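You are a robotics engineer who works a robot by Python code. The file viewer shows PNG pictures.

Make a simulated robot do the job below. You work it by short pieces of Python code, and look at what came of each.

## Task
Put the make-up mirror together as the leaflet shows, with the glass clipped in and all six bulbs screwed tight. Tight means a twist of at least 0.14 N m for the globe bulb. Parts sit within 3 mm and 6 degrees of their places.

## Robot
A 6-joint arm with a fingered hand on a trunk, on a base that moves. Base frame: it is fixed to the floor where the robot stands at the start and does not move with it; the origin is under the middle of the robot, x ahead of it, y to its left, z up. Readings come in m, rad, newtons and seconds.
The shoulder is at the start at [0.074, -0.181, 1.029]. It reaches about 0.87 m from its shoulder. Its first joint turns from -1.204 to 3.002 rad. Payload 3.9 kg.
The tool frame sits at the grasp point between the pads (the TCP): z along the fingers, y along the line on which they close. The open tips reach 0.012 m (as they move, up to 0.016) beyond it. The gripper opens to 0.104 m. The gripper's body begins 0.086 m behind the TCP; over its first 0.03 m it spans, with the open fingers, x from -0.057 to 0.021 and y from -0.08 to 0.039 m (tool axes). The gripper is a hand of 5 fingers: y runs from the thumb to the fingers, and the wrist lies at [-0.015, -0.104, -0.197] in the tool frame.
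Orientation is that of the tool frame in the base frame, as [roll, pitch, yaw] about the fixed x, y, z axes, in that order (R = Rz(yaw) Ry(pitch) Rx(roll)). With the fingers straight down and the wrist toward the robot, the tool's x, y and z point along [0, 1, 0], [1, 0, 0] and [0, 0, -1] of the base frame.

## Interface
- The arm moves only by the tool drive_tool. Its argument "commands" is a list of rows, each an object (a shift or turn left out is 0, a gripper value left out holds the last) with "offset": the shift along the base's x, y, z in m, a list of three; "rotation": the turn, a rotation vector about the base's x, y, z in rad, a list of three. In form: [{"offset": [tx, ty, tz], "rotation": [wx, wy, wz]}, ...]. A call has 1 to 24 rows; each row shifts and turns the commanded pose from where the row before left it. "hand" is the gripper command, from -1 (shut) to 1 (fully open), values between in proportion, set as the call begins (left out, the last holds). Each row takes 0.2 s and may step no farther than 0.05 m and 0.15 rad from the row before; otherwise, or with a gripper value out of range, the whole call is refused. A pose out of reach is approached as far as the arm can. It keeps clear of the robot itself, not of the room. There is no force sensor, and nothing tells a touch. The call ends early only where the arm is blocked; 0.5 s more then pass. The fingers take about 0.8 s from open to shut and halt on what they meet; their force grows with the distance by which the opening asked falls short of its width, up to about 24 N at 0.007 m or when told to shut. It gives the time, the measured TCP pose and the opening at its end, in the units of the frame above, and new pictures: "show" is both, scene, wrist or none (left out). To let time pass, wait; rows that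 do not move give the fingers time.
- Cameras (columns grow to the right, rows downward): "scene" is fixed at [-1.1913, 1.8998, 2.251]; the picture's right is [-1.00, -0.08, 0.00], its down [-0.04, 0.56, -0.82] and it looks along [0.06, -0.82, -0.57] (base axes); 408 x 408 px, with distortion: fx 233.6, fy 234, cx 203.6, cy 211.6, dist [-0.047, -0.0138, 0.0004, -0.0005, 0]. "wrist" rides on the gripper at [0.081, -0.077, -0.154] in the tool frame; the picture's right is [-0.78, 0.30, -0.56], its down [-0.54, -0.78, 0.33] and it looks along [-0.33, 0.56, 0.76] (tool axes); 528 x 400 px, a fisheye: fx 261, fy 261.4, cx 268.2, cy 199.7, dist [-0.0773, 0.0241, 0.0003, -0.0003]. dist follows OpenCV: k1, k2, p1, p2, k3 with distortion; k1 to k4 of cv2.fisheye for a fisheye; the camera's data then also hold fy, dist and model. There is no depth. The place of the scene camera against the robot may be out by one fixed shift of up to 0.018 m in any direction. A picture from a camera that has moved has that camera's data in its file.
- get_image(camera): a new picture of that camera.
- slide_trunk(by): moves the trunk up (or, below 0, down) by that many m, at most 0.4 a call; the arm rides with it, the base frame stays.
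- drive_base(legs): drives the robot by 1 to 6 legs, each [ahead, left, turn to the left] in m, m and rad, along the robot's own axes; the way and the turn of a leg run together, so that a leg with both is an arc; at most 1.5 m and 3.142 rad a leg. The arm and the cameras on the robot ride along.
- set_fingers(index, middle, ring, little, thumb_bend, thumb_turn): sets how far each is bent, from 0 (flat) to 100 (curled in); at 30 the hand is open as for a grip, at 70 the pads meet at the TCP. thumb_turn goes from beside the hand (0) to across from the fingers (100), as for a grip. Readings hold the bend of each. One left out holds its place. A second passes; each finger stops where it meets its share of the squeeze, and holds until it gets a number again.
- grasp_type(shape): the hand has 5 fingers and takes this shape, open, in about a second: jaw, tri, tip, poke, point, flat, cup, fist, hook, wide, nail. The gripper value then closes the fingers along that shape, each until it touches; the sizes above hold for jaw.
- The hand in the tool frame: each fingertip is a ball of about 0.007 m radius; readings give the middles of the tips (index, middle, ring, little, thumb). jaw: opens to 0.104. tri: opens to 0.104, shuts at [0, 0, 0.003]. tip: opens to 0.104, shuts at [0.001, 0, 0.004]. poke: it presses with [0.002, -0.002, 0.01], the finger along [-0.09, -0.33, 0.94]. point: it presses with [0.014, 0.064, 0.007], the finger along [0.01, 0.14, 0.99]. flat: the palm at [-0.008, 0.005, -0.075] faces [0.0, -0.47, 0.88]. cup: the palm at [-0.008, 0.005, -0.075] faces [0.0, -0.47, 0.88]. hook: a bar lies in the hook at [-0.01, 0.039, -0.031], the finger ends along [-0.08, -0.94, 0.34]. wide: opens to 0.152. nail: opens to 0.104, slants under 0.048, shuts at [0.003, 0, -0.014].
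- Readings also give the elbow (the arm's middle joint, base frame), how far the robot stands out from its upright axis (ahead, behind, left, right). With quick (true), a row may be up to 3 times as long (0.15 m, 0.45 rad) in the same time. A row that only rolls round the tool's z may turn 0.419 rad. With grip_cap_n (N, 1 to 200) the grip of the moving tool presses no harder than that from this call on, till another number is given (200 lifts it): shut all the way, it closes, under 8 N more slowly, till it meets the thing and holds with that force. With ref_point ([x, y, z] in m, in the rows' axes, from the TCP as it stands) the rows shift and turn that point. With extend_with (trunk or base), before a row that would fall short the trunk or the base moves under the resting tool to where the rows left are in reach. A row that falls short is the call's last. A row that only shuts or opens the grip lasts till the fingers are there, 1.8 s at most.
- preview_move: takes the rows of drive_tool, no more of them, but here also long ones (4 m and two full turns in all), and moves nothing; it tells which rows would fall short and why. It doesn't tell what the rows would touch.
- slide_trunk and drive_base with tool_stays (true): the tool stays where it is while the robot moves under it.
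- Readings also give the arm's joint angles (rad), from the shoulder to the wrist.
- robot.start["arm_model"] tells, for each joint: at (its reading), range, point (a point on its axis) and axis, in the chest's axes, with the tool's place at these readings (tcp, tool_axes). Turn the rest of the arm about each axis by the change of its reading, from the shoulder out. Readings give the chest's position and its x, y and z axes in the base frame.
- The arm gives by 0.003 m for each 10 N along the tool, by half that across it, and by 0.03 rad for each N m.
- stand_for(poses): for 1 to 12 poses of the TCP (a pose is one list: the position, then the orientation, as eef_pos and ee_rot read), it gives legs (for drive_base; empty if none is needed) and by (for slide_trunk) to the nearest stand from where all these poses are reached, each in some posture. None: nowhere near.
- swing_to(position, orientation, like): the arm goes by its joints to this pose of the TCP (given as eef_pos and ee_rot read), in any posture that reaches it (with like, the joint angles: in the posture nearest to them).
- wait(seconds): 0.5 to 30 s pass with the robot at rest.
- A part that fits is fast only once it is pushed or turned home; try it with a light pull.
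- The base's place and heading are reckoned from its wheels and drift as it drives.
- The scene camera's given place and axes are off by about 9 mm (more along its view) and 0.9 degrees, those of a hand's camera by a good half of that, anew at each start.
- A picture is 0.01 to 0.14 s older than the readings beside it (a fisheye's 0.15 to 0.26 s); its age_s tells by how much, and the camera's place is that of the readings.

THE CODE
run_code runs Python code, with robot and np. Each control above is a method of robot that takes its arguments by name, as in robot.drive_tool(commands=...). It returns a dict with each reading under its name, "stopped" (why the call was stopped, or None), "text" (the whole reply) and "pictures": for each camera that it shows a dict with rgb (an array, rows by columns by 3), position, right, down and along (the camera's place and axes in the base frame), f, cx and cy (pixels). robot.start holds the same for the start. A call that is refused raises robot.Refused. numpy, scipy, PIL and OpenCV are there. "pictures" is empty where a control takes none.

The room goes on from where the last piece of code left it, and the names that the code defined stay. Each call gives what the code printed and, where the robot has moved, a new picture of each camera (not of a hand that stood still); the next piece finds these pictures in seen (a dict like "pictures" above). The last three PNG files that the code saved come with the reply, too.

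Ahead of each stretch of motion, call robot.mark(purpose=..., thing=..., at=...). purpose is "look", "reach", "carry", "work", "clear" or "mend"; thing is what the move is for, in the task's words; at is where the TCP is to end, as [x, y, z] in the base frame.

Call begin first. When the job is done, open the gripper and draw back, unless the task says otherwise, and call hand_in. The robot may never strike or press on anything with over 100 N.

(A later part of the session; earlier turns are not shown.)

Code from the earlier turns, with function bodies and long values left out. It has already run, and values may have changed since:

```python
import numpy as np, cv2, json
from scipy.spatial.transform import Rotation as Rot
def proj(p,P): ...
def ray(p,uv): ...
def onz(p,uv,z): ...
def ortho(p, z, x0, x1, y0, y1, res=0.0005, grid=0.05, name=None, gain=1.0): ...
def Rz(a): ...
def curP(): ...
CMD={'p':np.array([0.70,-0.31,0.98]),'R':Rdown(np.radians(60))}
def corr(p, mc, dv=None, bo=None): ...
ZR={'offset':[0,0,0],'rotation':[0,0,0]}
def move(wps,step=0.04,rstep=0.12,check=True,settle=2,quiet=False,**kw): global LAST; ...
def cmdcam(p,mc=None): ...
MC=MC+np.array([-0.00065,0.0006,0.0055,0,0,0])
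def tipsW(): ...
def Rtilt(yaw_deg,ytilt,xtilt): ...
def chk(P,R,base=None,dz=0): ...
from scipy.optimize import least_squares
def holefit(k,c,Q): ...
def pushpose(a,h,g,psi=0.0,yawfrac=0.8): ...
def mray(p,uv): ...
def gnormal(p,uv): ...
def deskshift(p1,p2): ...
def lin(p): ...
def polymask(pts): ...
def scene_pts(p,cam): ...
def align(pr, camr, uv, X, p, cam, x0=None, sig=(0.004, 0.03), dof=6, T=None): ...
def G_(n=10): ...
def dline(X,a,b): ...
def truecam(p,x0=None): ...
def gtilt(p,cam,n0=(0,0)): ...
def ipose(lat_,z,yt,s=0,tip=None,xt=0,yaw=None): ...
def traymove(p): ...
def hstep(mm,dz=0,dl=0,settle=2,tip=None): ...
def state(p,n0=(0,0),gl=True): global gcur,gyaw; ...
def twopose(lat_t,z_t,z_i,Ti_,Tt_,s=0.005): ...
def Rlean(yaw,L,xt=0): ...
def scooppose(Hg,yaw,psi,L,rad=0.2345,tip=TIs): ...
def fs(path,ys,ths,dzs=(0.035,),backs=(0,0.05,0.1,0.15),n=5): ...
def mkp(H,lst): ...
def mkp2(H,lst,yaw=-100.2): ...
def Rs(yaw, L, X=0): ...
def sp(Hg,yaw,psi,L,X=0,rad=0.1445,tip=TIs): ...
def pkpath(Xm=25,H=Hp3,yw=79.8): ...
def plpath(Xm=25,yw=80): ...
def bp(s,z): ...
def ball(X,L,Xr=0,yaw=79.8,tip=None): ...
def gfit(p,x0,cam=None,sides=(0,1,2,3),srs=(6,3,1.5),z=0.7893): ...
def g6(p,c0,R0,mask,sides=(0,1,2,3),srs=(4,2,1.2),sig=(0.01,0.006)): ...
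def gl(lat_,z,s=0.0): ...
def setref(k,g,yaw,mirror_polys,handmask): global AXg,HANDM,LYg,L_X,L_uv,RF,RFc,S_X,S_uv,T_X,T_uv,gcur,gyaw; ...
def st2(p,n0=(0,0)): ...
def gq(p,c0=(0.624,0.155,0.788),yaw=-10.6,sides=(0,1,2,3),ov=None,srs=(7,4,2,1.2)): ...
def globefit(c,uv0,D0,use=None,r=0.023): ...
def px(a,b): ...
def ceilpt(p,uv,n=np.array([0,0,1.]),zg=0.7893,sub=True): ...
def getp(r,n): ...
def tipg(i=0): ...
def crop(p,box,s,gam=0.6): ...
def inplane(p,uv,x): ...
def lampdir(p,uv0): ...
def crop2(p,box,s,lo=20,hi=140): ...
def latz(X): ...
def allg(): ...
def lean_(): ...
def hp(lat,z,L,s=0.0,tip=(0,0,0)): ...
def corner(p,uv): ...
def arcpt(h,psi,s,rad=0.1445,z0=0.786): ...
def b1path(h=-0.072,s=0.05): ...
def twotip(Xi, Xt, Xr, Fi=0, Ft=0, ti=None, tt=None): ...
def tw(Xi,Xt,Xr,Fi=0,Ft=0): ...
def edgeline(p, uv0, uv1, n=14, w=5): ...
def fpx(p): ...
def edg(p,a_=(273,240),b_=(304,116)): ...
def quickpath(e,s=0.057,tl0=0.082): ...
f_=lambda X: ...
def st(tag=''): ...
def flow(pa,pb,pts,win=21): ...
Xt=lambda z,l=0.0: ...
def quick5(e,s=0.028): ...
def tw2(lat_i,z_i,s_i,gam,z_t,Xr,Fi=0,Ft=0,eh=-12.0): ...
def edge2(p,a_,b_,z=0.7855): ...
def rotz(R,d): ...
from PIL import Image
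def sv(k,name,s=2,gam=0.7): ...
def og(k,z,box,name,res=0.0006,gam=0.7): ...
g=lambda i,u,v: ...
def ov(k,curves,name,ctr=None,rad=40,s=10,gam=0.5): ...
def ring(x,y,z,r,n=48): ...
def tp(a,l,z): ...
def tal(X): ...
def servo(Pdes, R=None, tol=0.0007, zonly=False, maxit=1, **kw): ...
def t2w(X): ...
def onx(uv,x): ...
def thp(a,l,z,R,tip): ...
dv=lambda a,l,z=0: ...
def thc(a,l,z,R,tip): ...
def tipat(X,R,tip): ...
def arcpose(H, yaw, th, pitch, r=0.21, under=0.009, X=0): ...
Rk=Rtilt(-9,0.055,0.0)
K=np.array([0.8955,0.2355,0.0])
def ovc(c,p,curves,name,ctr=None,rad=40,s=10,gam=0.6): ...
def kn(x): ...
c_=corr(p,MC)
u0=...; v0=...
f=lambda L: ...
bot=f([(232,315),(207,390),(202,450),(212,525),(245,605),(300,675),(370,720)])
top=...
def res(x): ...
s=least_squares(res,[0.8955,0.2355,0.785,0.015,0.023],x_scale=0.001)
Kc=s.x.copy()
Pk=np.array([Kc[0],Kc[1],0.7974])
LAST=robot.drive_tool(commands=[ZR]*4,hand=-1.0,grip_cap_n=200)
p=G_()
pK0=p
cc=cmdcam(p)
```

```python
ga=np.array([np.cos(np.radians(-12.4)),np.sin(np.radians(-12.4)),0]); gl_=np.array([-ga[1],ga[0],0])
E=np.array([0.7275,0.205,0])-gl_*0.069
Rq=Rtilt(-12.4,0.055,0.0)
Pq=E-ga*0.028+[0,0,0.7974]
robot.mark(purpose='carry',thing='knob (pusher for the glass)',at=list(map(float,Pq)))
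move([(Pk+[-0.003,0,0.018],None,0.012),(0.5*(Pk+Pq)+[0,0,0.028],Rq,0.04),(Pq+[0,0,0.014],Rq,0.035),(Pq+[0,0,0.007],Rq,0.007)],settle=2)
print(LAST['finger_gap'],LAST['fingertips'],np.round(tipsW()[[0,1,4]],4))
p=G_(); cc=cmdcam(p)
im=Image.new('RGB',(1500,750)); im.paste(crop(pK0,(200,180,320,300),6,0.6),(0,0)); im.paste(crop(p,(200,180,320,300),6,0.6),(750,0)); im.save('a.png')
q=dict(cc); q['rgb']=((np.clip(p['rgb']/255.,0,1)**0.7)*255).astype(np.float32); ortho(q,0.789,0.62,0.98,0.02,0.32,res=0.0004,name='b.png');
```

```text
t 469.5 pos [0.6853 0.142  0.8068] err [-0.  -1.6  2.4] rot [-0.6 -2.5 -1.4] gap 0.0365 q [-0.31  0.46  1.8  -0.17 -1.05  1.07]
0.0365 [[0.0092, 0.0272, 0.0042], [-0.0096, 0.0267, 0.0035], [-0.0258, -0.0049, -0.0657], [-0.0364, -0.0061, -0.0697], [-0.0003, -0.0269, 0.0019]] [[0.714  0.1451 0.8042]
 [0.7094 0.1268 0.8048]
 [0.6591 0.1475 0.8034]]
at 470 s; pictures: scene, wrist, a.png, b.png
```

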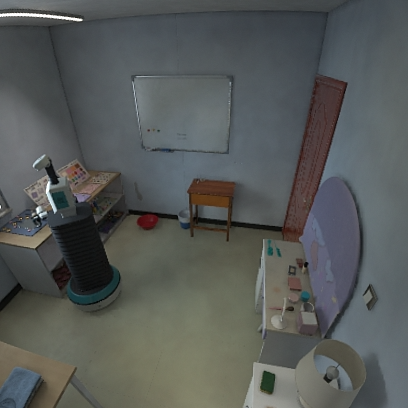

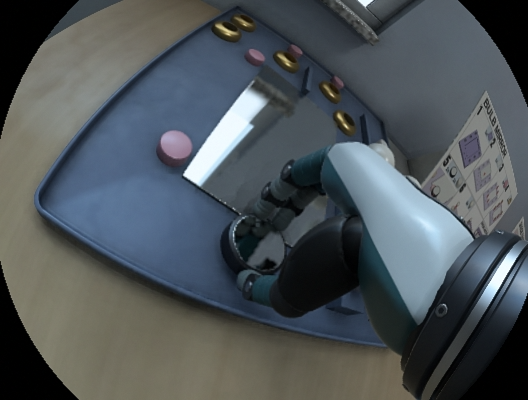

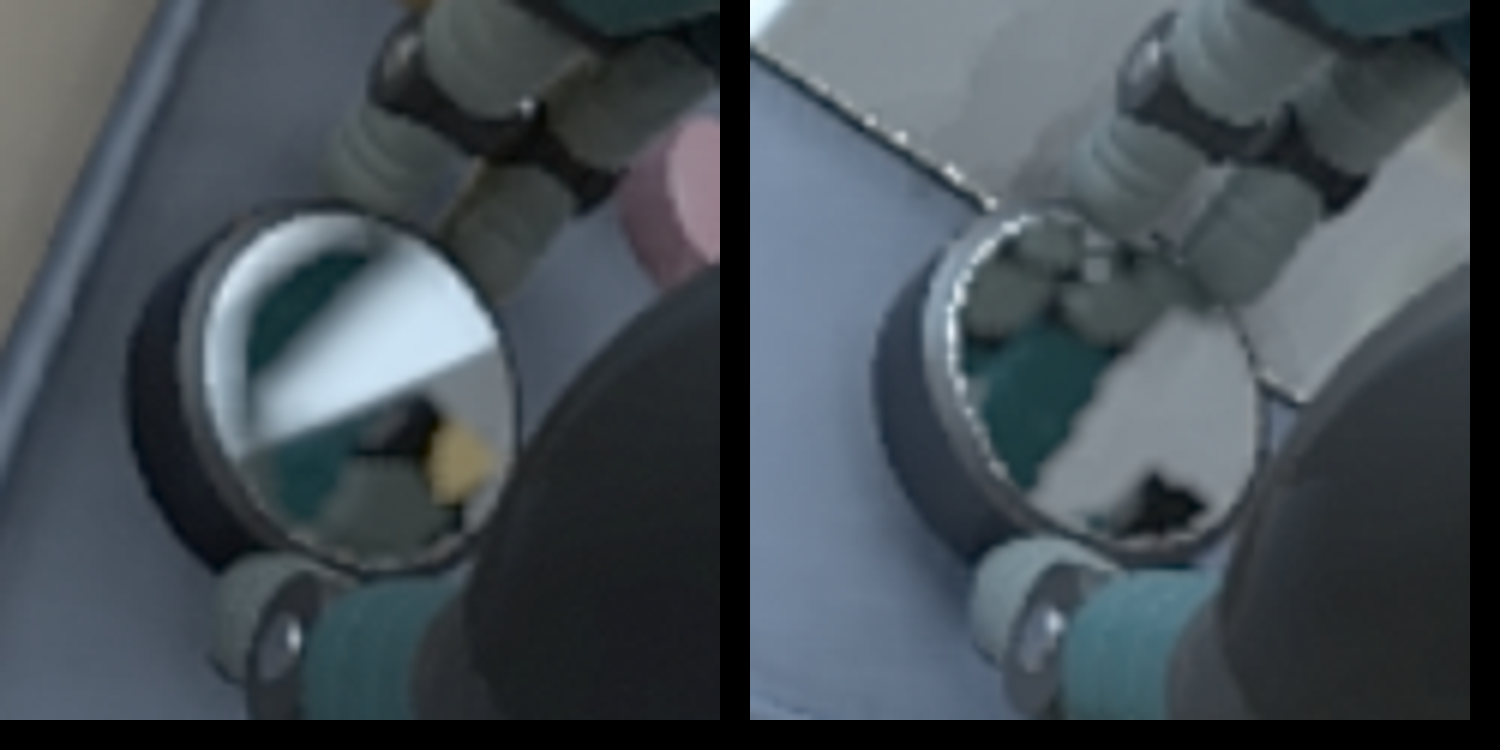

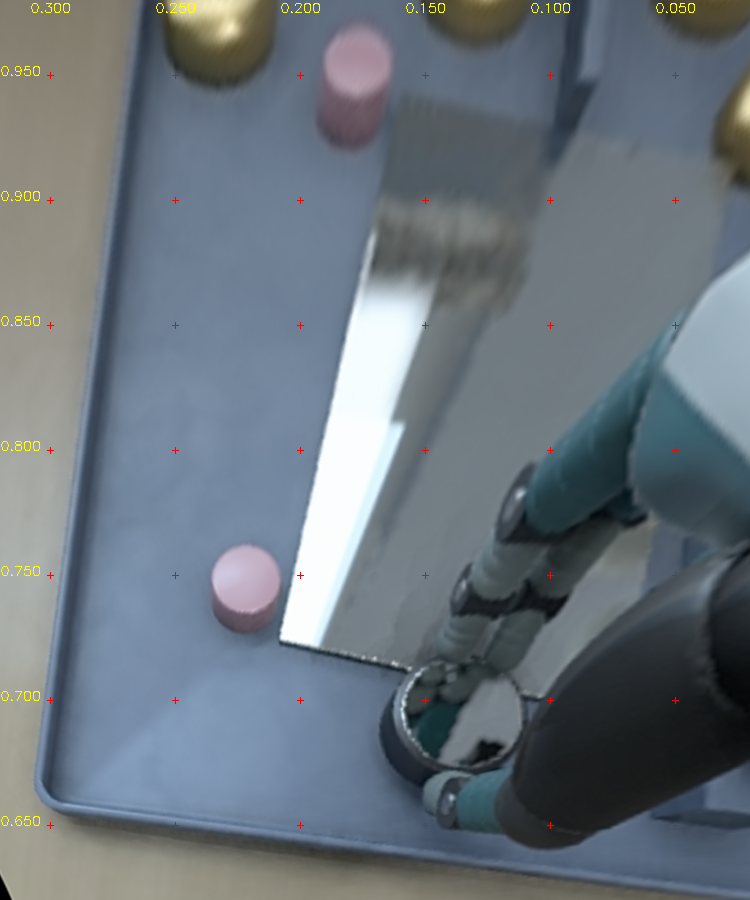

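```python
E=np.array([0.709,0.1405,0]); Pq=E-ga*0.0268+[0,0,0.7970]
robot.mark(purpose='work',thing='glass (raise its near edge with the knob)',at=list(map(float,Pq+ga*0.01+[0,0,0.02])))
move([(Pq+[0,0,0.004],Rq,0.005),(Pq,Rq,0.004)],settle=1)
print(LAST['finger_gap'],LAST['fingertips'][0],LAST['fingertips'][1],LAST['fingertips'][4],np.round(tipsW()[[0,1,4]],4))
pA=G_()
move([(Pq+ga*0.0105,Rq,0.0036)],settle=2)
print(LAST['finger_gap'],LAST['fingertips'][0],LAST['fingertips'][1],LAST['fingertips'][4],np.round(tipsW()[[0,1,4]],4))
p=G_()
im=Image.new('RGB',(1500,800)); im.paste(crop(pA,(150,120,335,320),4,0.6),(0,0)); im.paste(crop(p,(150,120,335,320),4,0.6),(750,0)); im.save('a.png')
```

```text
t 470.4 pos [0.684 0.143 0.803] err [ 1.2 -3.3  6. ] rot [ -2.3 -10.3  -1.4] gap 0.0365 q [-0.31  0.44  1.78 -0.2  -1.03  1.07]
0.0365 [0.0091, 0.027, 0.005] [-0.0098, 0.0258, 0.004] [-0.0003, -0.0261, 0.0039] [[0.7126 0.146  0.7998]
 [0.7073 0.1278 0.8007]
 [0.6588 0.1483 0.7974]]
t 471.5 pos [0.6889 0.1421 0.8014] err [-4.2 -1.9  4.4] rot [ 1.8 -1.  -0.4] gap 0.0353 q [-0.29  0.45  1.76 -0.17 -1.03  1.06]
0.0353 [0.0088, 0.0213, 0.0034] [-0.0095, 0.0228, 0.0029] [-0.001, -0.032, 0.0028] [[0.7117 0.1461 0.7992]
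 [0.7092 0.1279 0.7998]
 [0.6576 0.148  0.7968]]
at 472 s; pictures: scene, wrist, a.png
```

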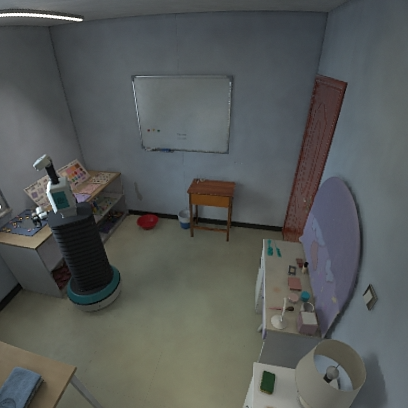

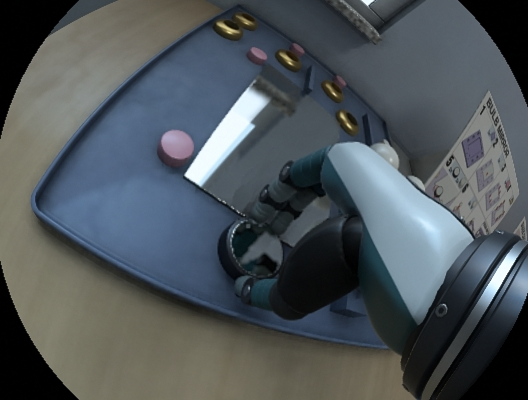

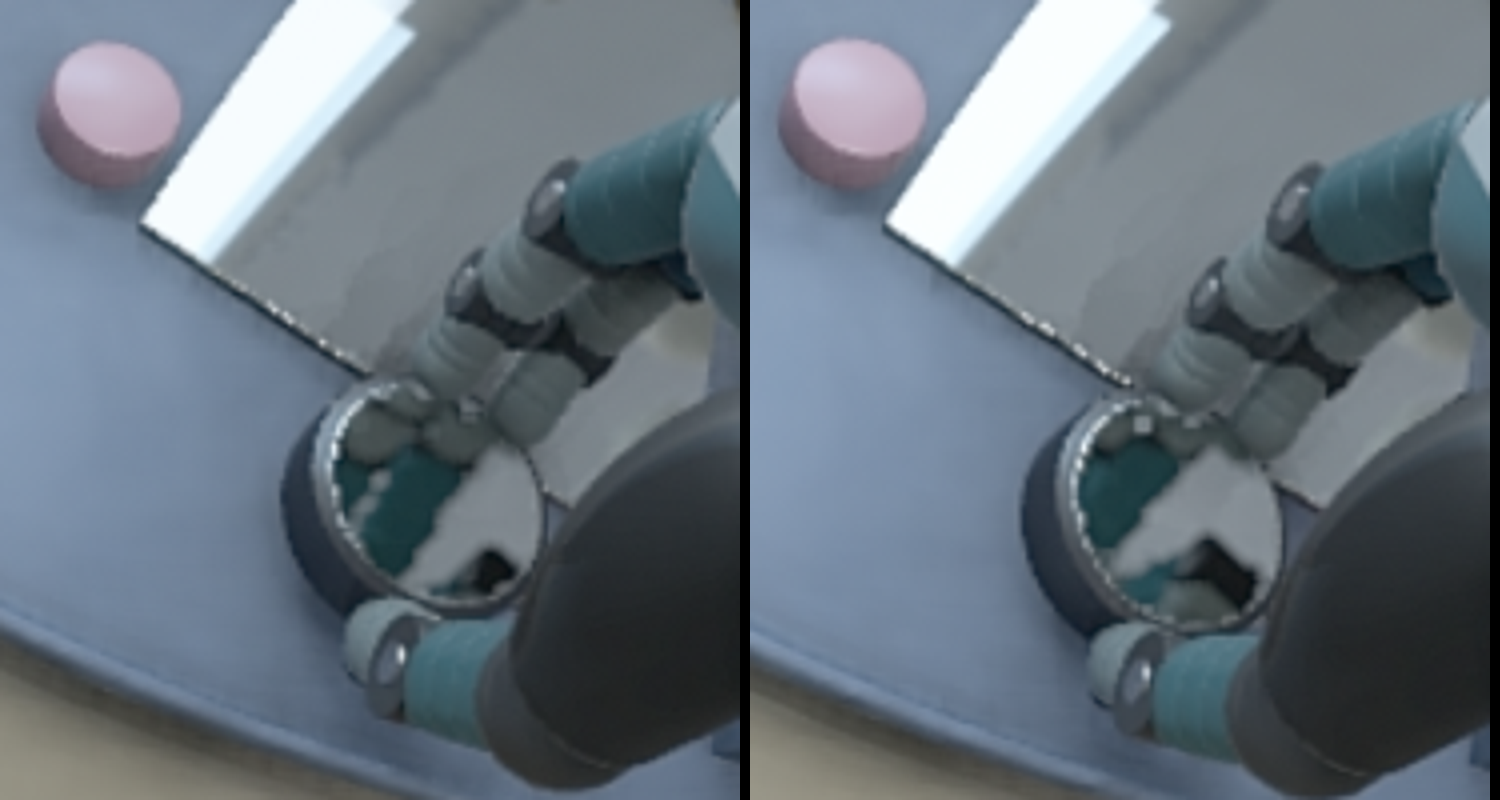

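```python
pA=p
cn=corner(pA,(184.5,176.5)); print(cn)
P=CMD['p'].copy()
move([(P+[0,0,0.008]+ga*0.0005,None,0.0042),(P+[0,0,0.023]+ga*0.0015,None,0.0055)],settle=2)
print(LAST['finger_gap'],LAST['fingertips'][0],LAST['fingertips'][1],LAST['fingertips'][4],np.round(tipsW()[[0,1,4]],4))
p=G_(2)
fl=flow(pA,p,[cn,(176,147)],win=15); print(fl)
im=Image.new('RGB',(1500,900)); im.paste(crop(pA,(140,100,325,320),4,0.6),(0,0)); im.paste(crop(p,(140,100,325,320),4,0.6),(750,0)); im.save('a.png')
```

```text
[183.5884 174.8704]
t 473.0 pos [0.6882 0.1411 0.818 ] err [-6.3 -2.6 -2. ] rot [ 0.5 11.6 -4.4] gap 0.0354 q [-0.3   0.48  1.82 -0.13 -1.09  1.05]
0.0354 [0.0096, 0.0231, 0.0029] [-0.0095, 0.0228, 0.0029] [-0.0013, -0.0305, 0.0031] [[0.7129 0.1454 0.8161]
 [0.7085 0.1268 0.8161]
 [0.6583 0.1465 0.8136]]
[[-0.1408  0.6363]
 [-7.479  10.0224]]
at 473 s; pictures: scene, wrist, a.png
```

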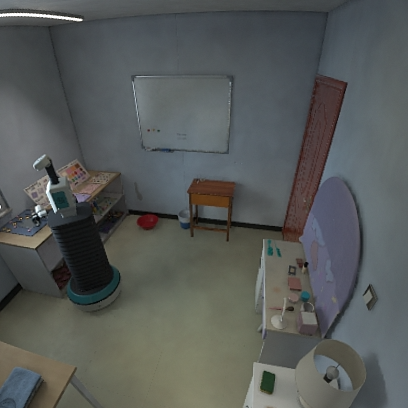

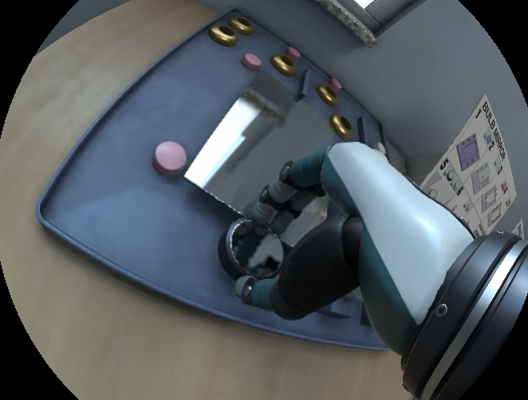

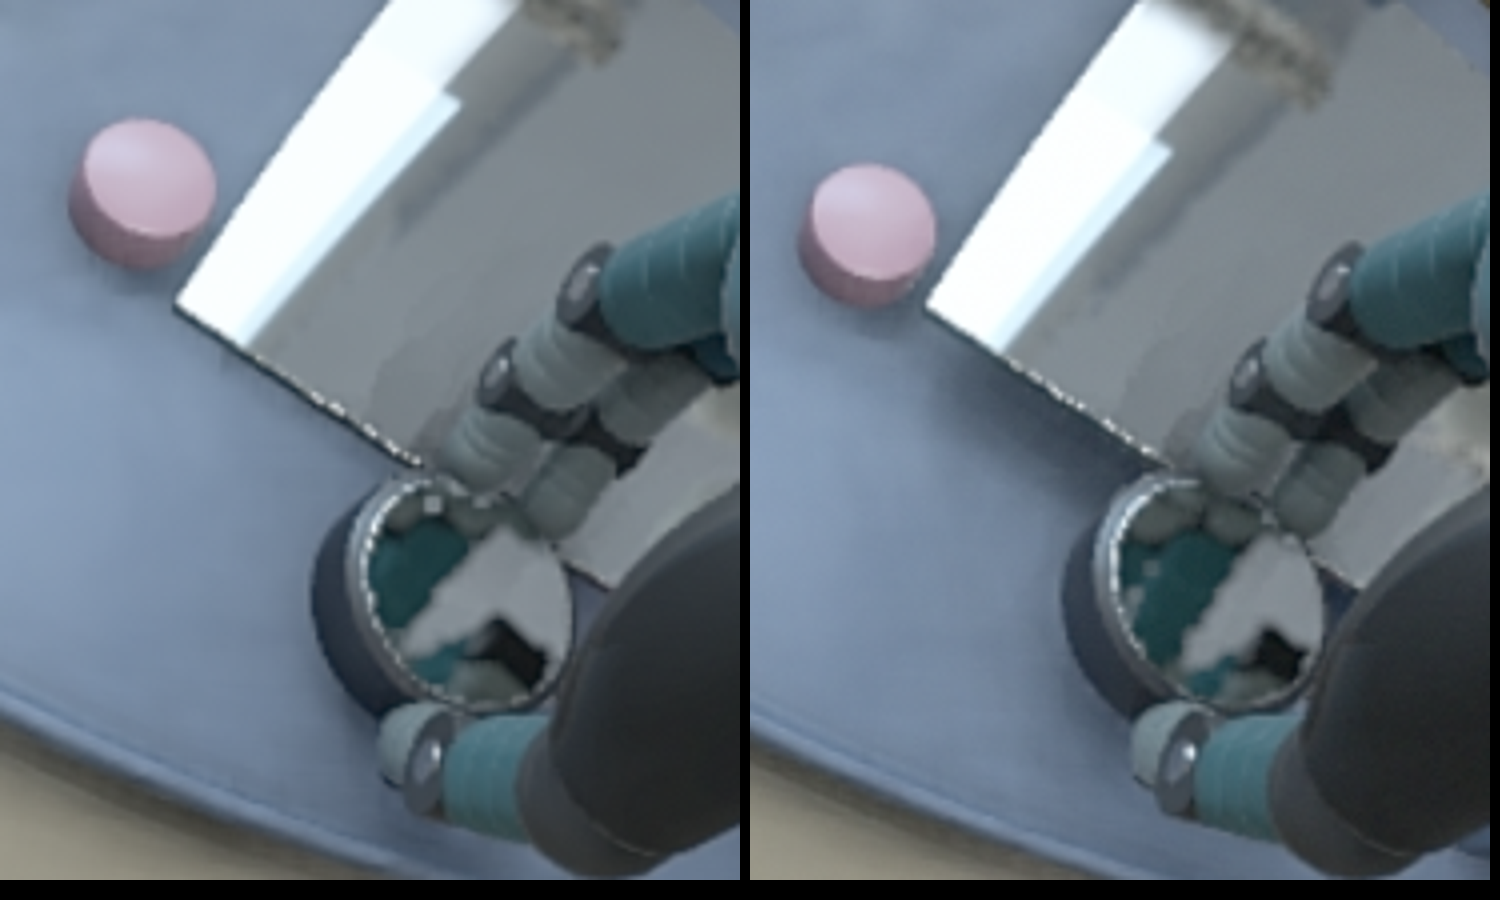

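```python
PV=np.array([0.932,0.087,0.0])
def swing(P,R,deg,dz=0):
    Rz_=Rz(np.radians(deg)); Q=PV+Rz_@(np.array([P[0],P[1],0])-PV); Q[2]=P[2]+dz; return (Q,Rz_@R)
P=CMD['p'].copy()+ga*0.0005+[0,0,0.004]; R=CMD['R'].copy()
move([(P,R)]+[swing(P,R,-d) for d in (1.2,2.8,4.6,6.4,8.2,9.5)],settle=2)
print(LAST['finger_gap'],LAST['fingertips'][0],LAST['fingertips'][1],LAST['fingertips'][4],np.round(tipsW()[[0,1,4]],4))
p=G_(2)
crop(p,(100,40,360,340),4,0.6).save('a.png')
```

```text
t 475.2 pos [0.7001 0.1803 0.8233] err [-7.5 -1.6 -0.7] rot [ 4.3 16.  -2.6] gap 0.0352 q [-0.13  0.31  1.74 -0.29 -1.25  1.08]
0.0352 [0.0079, 0.0227, 0.0027] [-0.0085, 0.0226, 0.0033] [0.0005, -0.0316, 0.0032] [[0.7242 0.1791 0.8215]
 [0.718  0.1639 0.8209]
 [0.6711 0.1926 0.8189]]
at 475 s; pictures: scene, wrist, a.png
```

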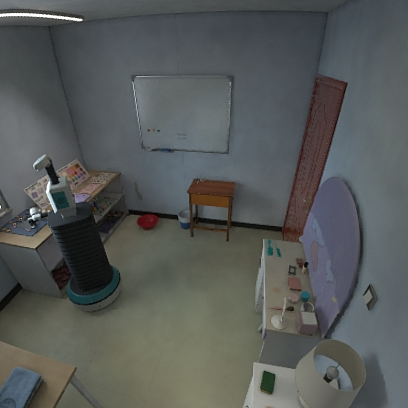

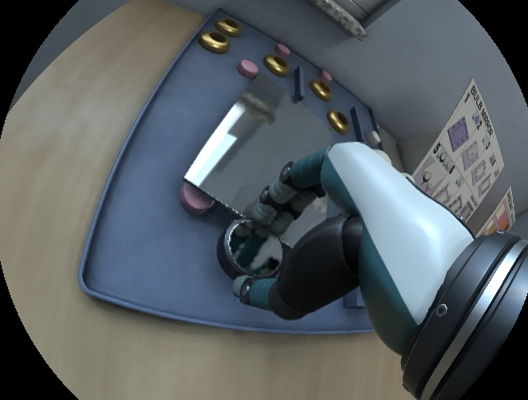

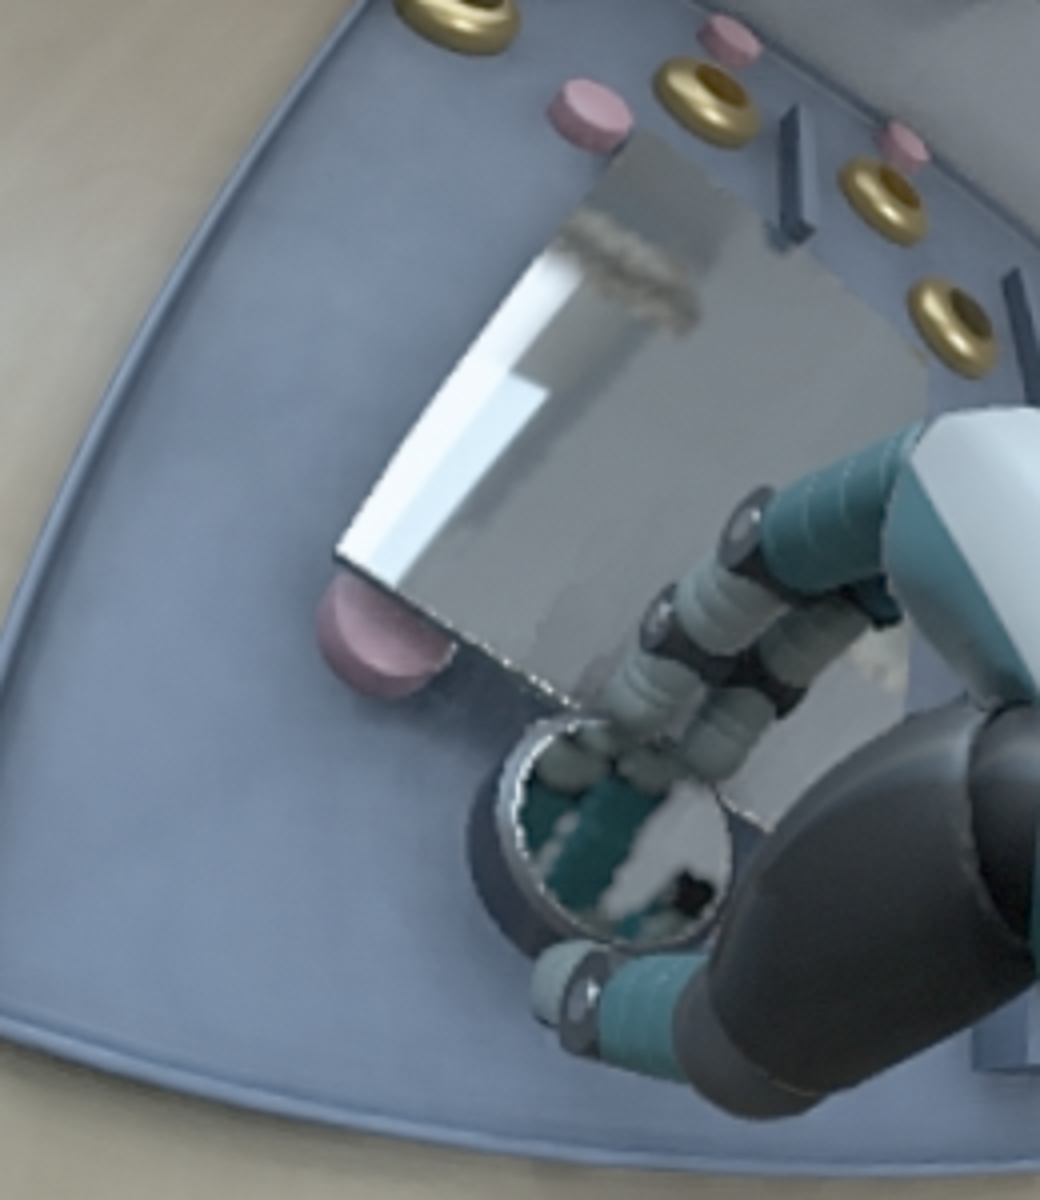

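```python
P=CMD['p'].copy(); g2=CMD['R'][:,1]*np.array([1,1,0]); g2/=np.linalg.norm(g2); print(g2)
move([(P+[0,0,-0.0085]-g2*0.0007,None,0.0035),(P+[0,0,-0.0095]-g2*0.007,None,0.0035),(P+[0,0,-0.008]-g2*0.018,None,0.005)],settle=2)
print(LAST['finger_gap'],LAST['fingertips'][0],LAST['fingertips'][1],LAST['fingertips'][4],np.round(tipsW()[[0,1,4]],4))
p=G_()
crop(p,(100,40,360,340),4,0.6).save('a.png')
```

```text
[ 0.9278 -0.373   0.    ]
t 477.6 pos [0.6894 0.1877 0.8177] err [-1.5 -0.9  1.7] rot [0.7 4.5 0.4] gap 0.0211 q [-0.15  0.26  1.76 -0.34 -1.23  1.08]
0.0211 [0.0084, 0.0174, 0.0041] [-0.0092, 0.0162, 0.0032] [0.0009, -0.0173, 0.0022] [[0.7088 0.1889 0.8145]
 [0.7011 0.1731 0.8153]
 [0.6738 0.1949 0.8146]]
at 478 s; pictures: scene, wrist, a.png
```

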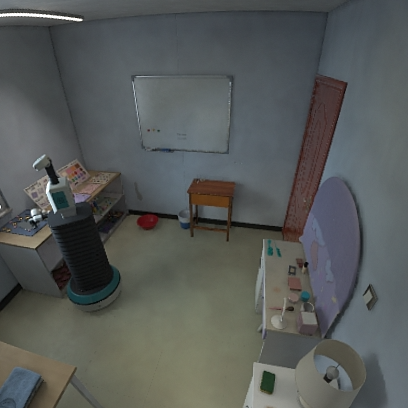

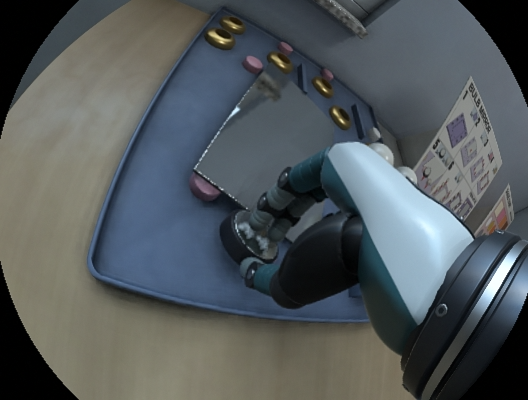

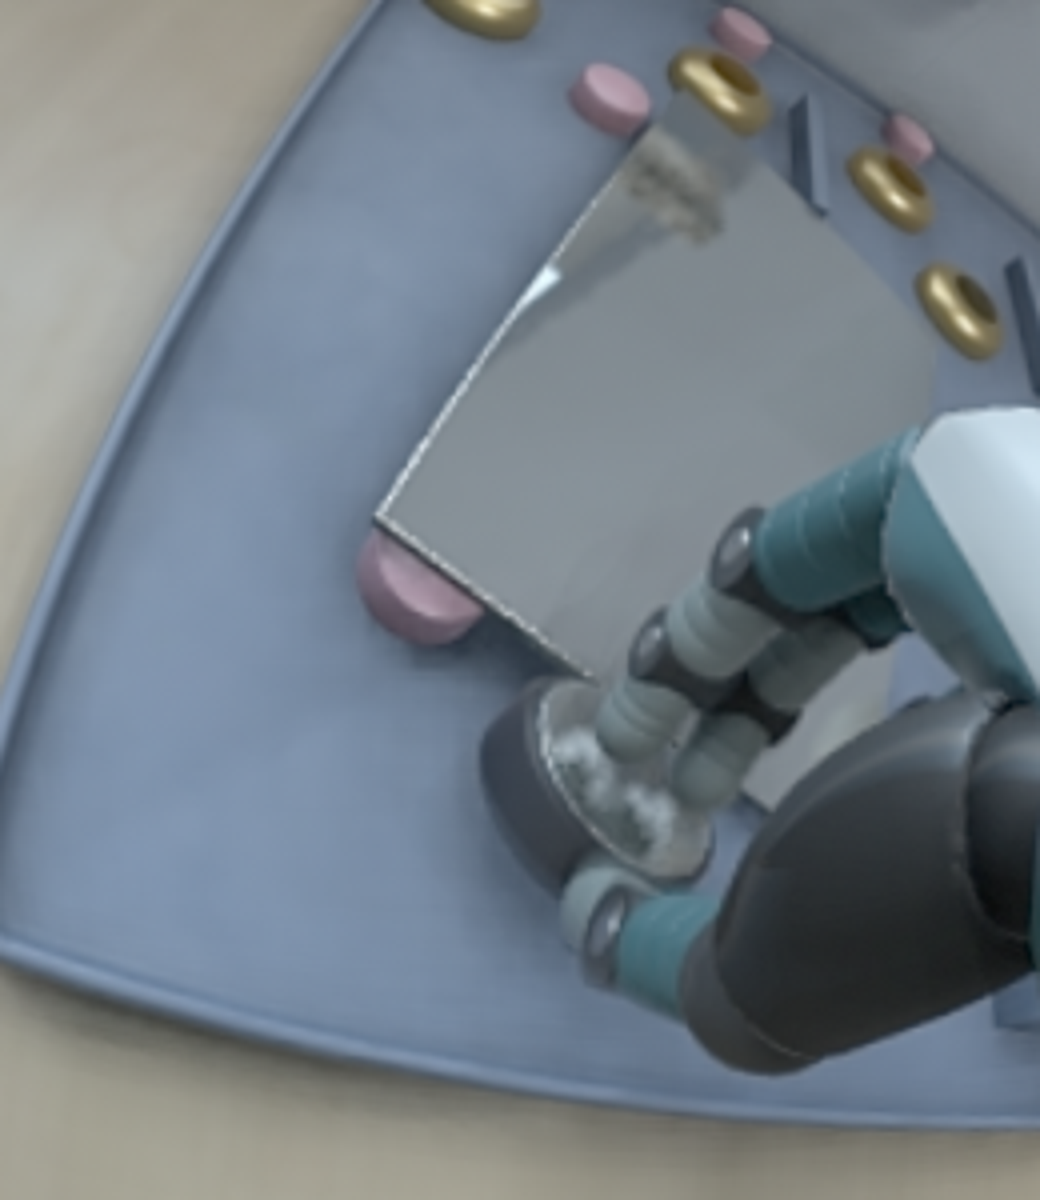

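```python
cc=cmdcam(p)
crop(p,(220,40,360,170),8,0.8).save('b.png')
def glass(x,w=0.138,L=0.228):
    # x: centre of top face (3), yaw, pitch(+ near edge up), roll(+ left edge up)
    R=Rz(x[3])@Rot.from_euler('y',x[4]).as_matrix()@Rot.from_euler('x',x[5]).as_matrix()
    return np.array(x[:3])+np.array([[-L/2,w/2,0],[L/2,w/2,0],[L/2,-w/2,0],[-L/2,-w/2,0]])@R.T   # NL FL FR NR
def seg(A,B,n=30): return A+(B-A)*np.linspace(0,1,n)[:,None]
def gcurves(x):
    C=glass(x); return [seg(C[i],C[(i+1)%4]) for i in range(4)]
def linedist(c,A,B,uv):
    n=np.cross(A-c['position'],B-c['position']); n/=np.linalg.norm(n); return ray(c,np.atleast_2d(uv))@n*261
f=lambda L: (np.array(L,float)+0.5)/4-0.5+[100,40]
left=f([(378,515),(440,420),(510,320),(560,245),(640,135)]); near=f([(378,515),(480,595),(590,678),(745,790),(770,808)])
far=f([(790,190),(850,252),(900,300)]); right=f([(890,690),(893,660)])
def res(x):
    C=glass(x); return np.r_[linedist(cc,C[0],C[1],left),linedist(cc,C[3],C[0],near),linedist(cc,C[1],C[2],far),linedist(cc,C[2],C[3],right),(C[2][2]-0.789)*1000]
s=least_squares(res,[0.83,0.135,0.795,np.radians(-21.6),0.0,0.08],x_scale=0.01); print(np.round(s.x,4),np.round(s.fun,1)); print(np.round(glass(s.x),4))
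ovc(cc,p,gcurves(s.x),'a.png',rad=120,s=4);
```

```text
[ 0.8265  0.1333  0.7968 -0.369   0.0097  0.1026] [-0.3  0.1  0.7  0.1 -0.4  0.4 -0.1 -0.3  0.1  0.1  0.2  0.6 -0.2 -0.   0.4 -0.4]
[[0.745  0.2384 0.8049]
 [0.9577 0.1562 0.8027]
 [0.908  0.0282 0.7886]
 [0.6954 0.1105 0.7908]]
at 478 s; pictures: b.png, a.png
```

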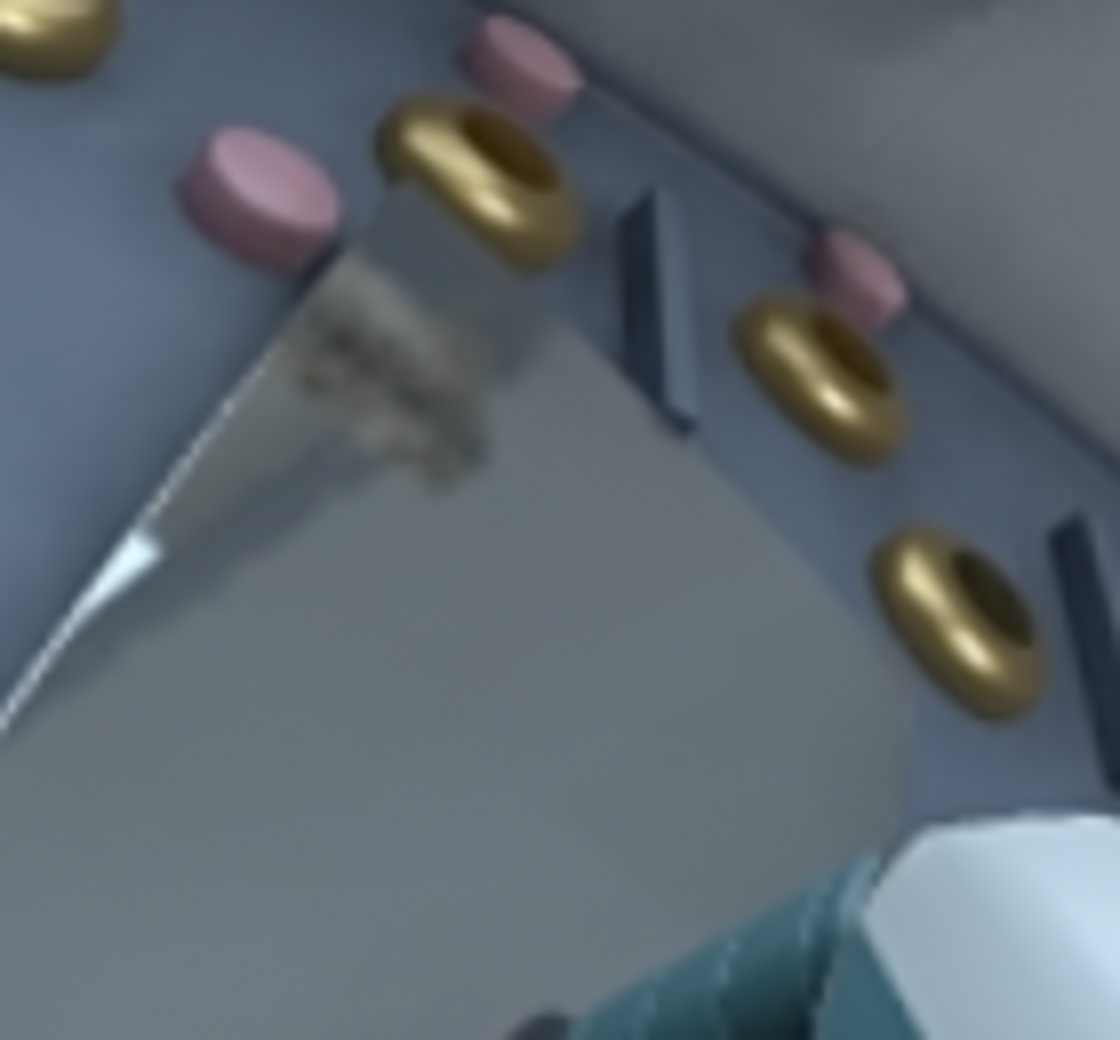

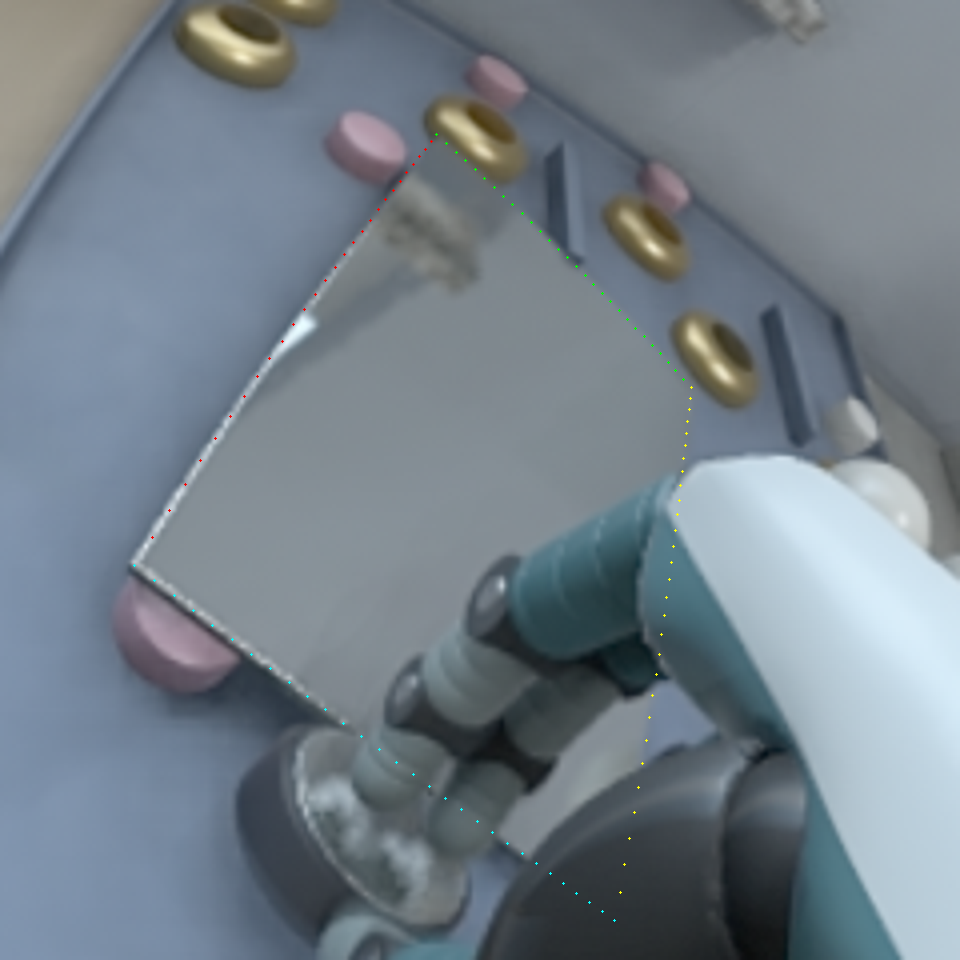

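```python
xg=s.x.copy()
P=CMD['p'].copy()
robot.mark(purpose='clear',thing='knob',at=list(map(float,P)))
move([(P+[0,0,-0.002]-g2*0.002,None)],hand=-0.3,settle=1,quiet=True)
move([(P+[0,0,0.0]-g2*0.003,None)],hand=0.1,settle=3)
print(LAST['finger_gap'],np.round(tipsW()[[0,1,4]],4))
p=G_(); cc=cmdcam(p)
ovc(cc,p,gcurves(xg),'a.png',rad=130,s=4);
q=dict(cc); q['rgb']=((np.clip(p['rgb']/255.,0,1)**0.7)*255).astype(np.float32); ortho(q,0.785,0.6,0.98,0.02,0.33,res=0.0004,name='b.png');
```

```text
t 480.3 pos [0.688  0.1899 0.8148] err [-0.1  0.2 -1.2] rot [-0.6  3.9  0.4] gap 0.056 q [-0.15  0.26  1.76 -0.36 -1.23  1.08]
0.056 [[0.7244 0.1854 0.8124]
 [0.7176 0.1679 0.8126]
 [0.6542 0.2035 0.8101]]
at 480 s; pictures: scene, wrist, a.png, b.png
```

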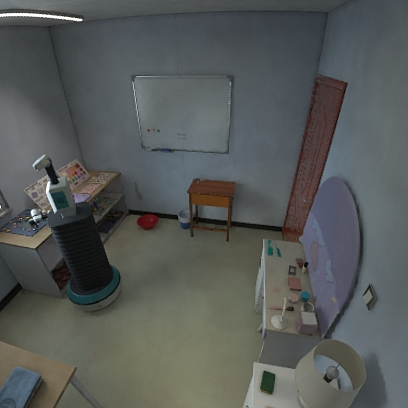

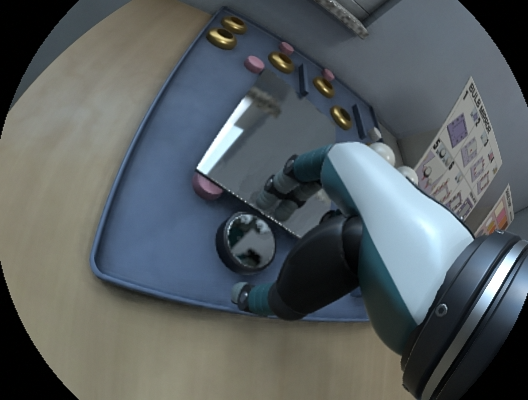

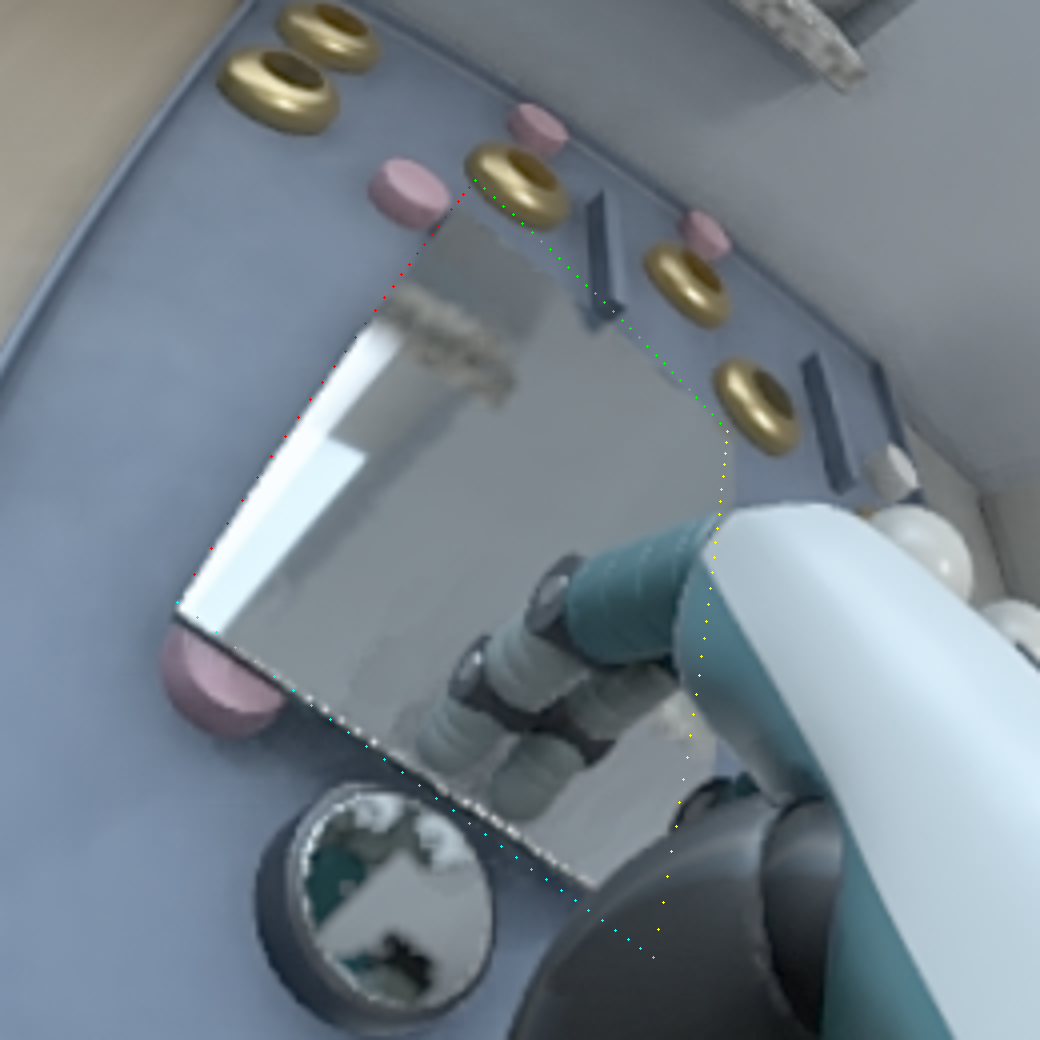

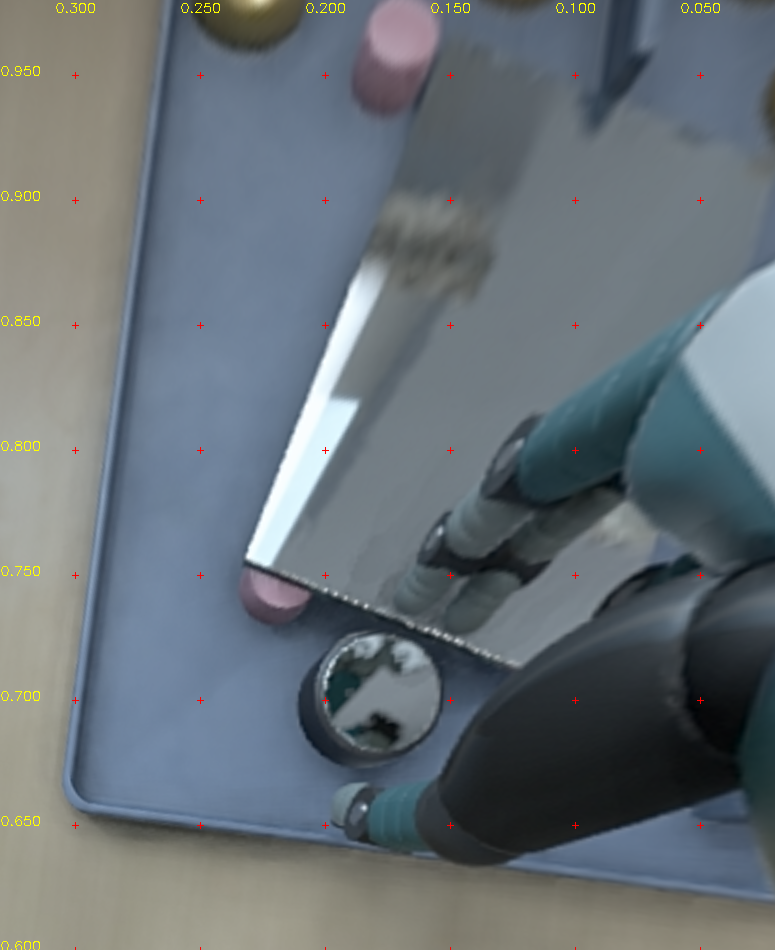

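```python
c0=np.vstack([proj(cc,q) for q in gcurves(xg)]).mean(0).astype(int)-130
f=lambda L: (np.array(L,float)+0.5)/4-0.5+c0
left=f([(177,607),(232,521),(300,418),(375,318)]); near=f([(177,610),(283,685),(380,750),(480,815),(595,886)])
far=f([(545,265),(640,340),(690,390)]); right=f([(716,750),(733,480)])
def res(x):
    C=glass(x); return np.r_[linedist(cc,C[0],C[1],left),linedist(cc,C[3],C[0],near),0.5*linedist(cc,C[1],C[2],far),linedist(cc,C[2],C[3],right),(C[2][2]-0.789)*1000,(C[1][2]-0.789)*1000,(C[0][2]-0.8022)*500]
s=least_squares(res,[0.83,0.135,0.795,np.radians(-21.6),0.06,0.0],x_scale=0.01); xg=s.x.copy(); print(np.round(s.x,4),np.degrees(s.x[3]),np.round(s.fun,1)); GC=glass(xg); print(np.round(GC,4))
ovc(cc,p,gcurves(xg)+[ring(0.697,0.187,0.785,0.0235),ring(0.697,0.187,0.8005,0.0235)],'a.png',rad=130,s=4);
Hg=0.5*(GC[1]+GC[2]); Hg[2]=0.7835; yg=np.degrees(xg[3]); ga=np.array([np.cos(xg[3]),np.sin(xg[3]),0]); gl_=np.array([-ga[1],ga[0],0])
TT=np.array([0.0005,-0.0175,0.003])
def tpol(r,h,pitch,lat=0,H=None,yaw=None,tip=None):
    H=Hg if H is None else H; yaw=yg if yaw is None else yaw; tip=TT if tip is None else tip
    a=np.array([np.cos(np.radians(yaw)),np.sin(np.radians(yaw)),0]); l=np.array([-a[1],a[0],0])
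    X=H-a*np.sqrt(r*r-h*h)/1000+np.array([0,0,h/1000])+l*lat/1000
    R=Rtilt(yaw,np.sin(np.radians(pitch)),0); return (X-R@tip,R)
for a_ in [(243,25,42,38),(243,9.5,42,38),(243,9.5,42,0),(228,10.5,42),(216,50,46),(212,130,50),(212,200,20)]:
    P,R=tpol(*a_); print(a_,np.round(P,3),chk(P,R),'wrist',np.round(P+R@np.array([-0.015,-0.104,-0.197]),3))
```

```text
[ 0.8255  0.1316  0.7958 -0.377   0.0558 -0.0038] -21.60006732800355 [-0.1 -0.1 -0.4  0.2  0.4 -0.4 -0.5 -0.3  0.5 -0.9 -1.2 -0.5 -0.6  0.   0.7  0.2 -0.1]
[[0.7451 0.2377 0.8019]
 [0.9568 0.1539 0.7892]
 [0.906  0.0256 0.7897]
 [0.6943 0.1094 0.8024]]
(243, 25, 42, 38) [0.731 0.21  0.822] (np.float64(0.18), array([-0.14,  0.15,  0.  ,  1.31, -1.5 , -0.87,  1.94])) wrist [0.531 0.273 0.899]
(243, 9.5, 42, 38) [0.73  0.21  0.807] (np.float64(0.18), array([-0.12,  0.15,  0.  ,  1.24, -1.55, -0.86,  2.  ])) wrist [0.53  0.273 0.884]
(243, 9.5, 42, 0) [0.716 0.175 0.807] (np.float64(0.21), array([-0.21,  0.21,  0.  ,  1.31, -1.5 , -0.86,  2.03])) wrist [0.516 0.238 0.884]
(228, 10.5, 42) [0.73  0.169 0.808] (np.float64(0.25), array([-0.18,  0.23,  0.  ,  1.28, -1.48, -0.85,  2.03])) wrist [0.53  0.232 0.885]
(216, 50, 46) [0.745 0.163 0.848] (np.float64(0.28), array([-0.19,  0.27,  0.  ,  1.36, -1.46, -0.88,  1.99])) wrist [0.541 0.228 0.91 ]
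(212, 130, 50) [0.784 0.148 0.929] (np.float64(0.4), array([-0.16,  0.38,  0.  ,  1.51, -1.29, -0.91,  1.81])) wrist [0.576 0.214 0.976]
(212, 200, 20) [0.88  0.109 0.992] (np.float64(0.77), array([ 0.21,  0.64,  0.  ,  1.56, -0.18, -1.17,  1.01])) wrist [0.721 0.156 1.142]
at 480 s; pictures: a.png
```

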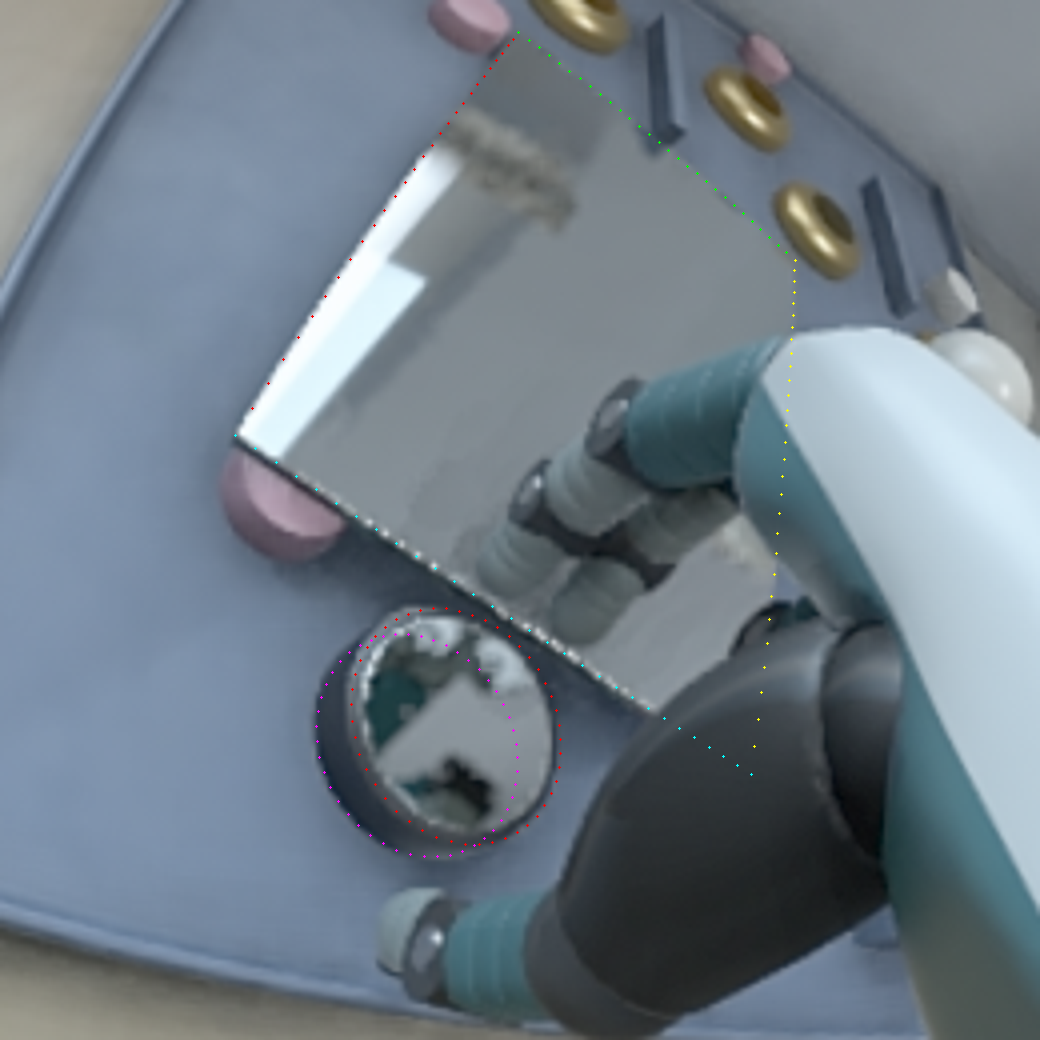

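```python
robot.mark(purpose='reach',thing='glass (thumb under its raised edge)',at=list(map(float,tpol(228,9,42)[0])))
P=CMD['p'].copy()
move([(P+[0,0,0.012],None,0.012)],settle=0,quiet=True)
move([tpol(250,42,24,25)+(0.02,),tpol(247,27,42,41)+(0.02,)],hand=-0.58,settle=2)
print(LAST['finger_gap'],LAST['fingertips'])
p=G_(); cc=cmdcam(p); pH=p
ovc(cc,p,gcurves(xg)+[ring(0.697,0.187,0.785,0.0235),ring(0.697,0.187,0.8005,0.0235)],'a.png',ctr=(250,230),rad=130,s=4);
```

```text
t 482.9 pos [0.7288 0.2142 0.8246] err [0.6 0.5 0.2] rot [-2.6 -3.9 -4.8] gap 0.0227 q [-0.14  0.13  1.32 -1.51 -0.88  1.92]
0.0227 [[0.0089, 0.0175, 0.0031], [-0.0082, 0.0183, 0.0039], [-0.0257, -0.0071, -0.0559], [-0.0362, -0.008, -0.0619], [-0.0006, -0.0187, 0.003]]
at 483 s; pictures: scene, wrist, a.png
```

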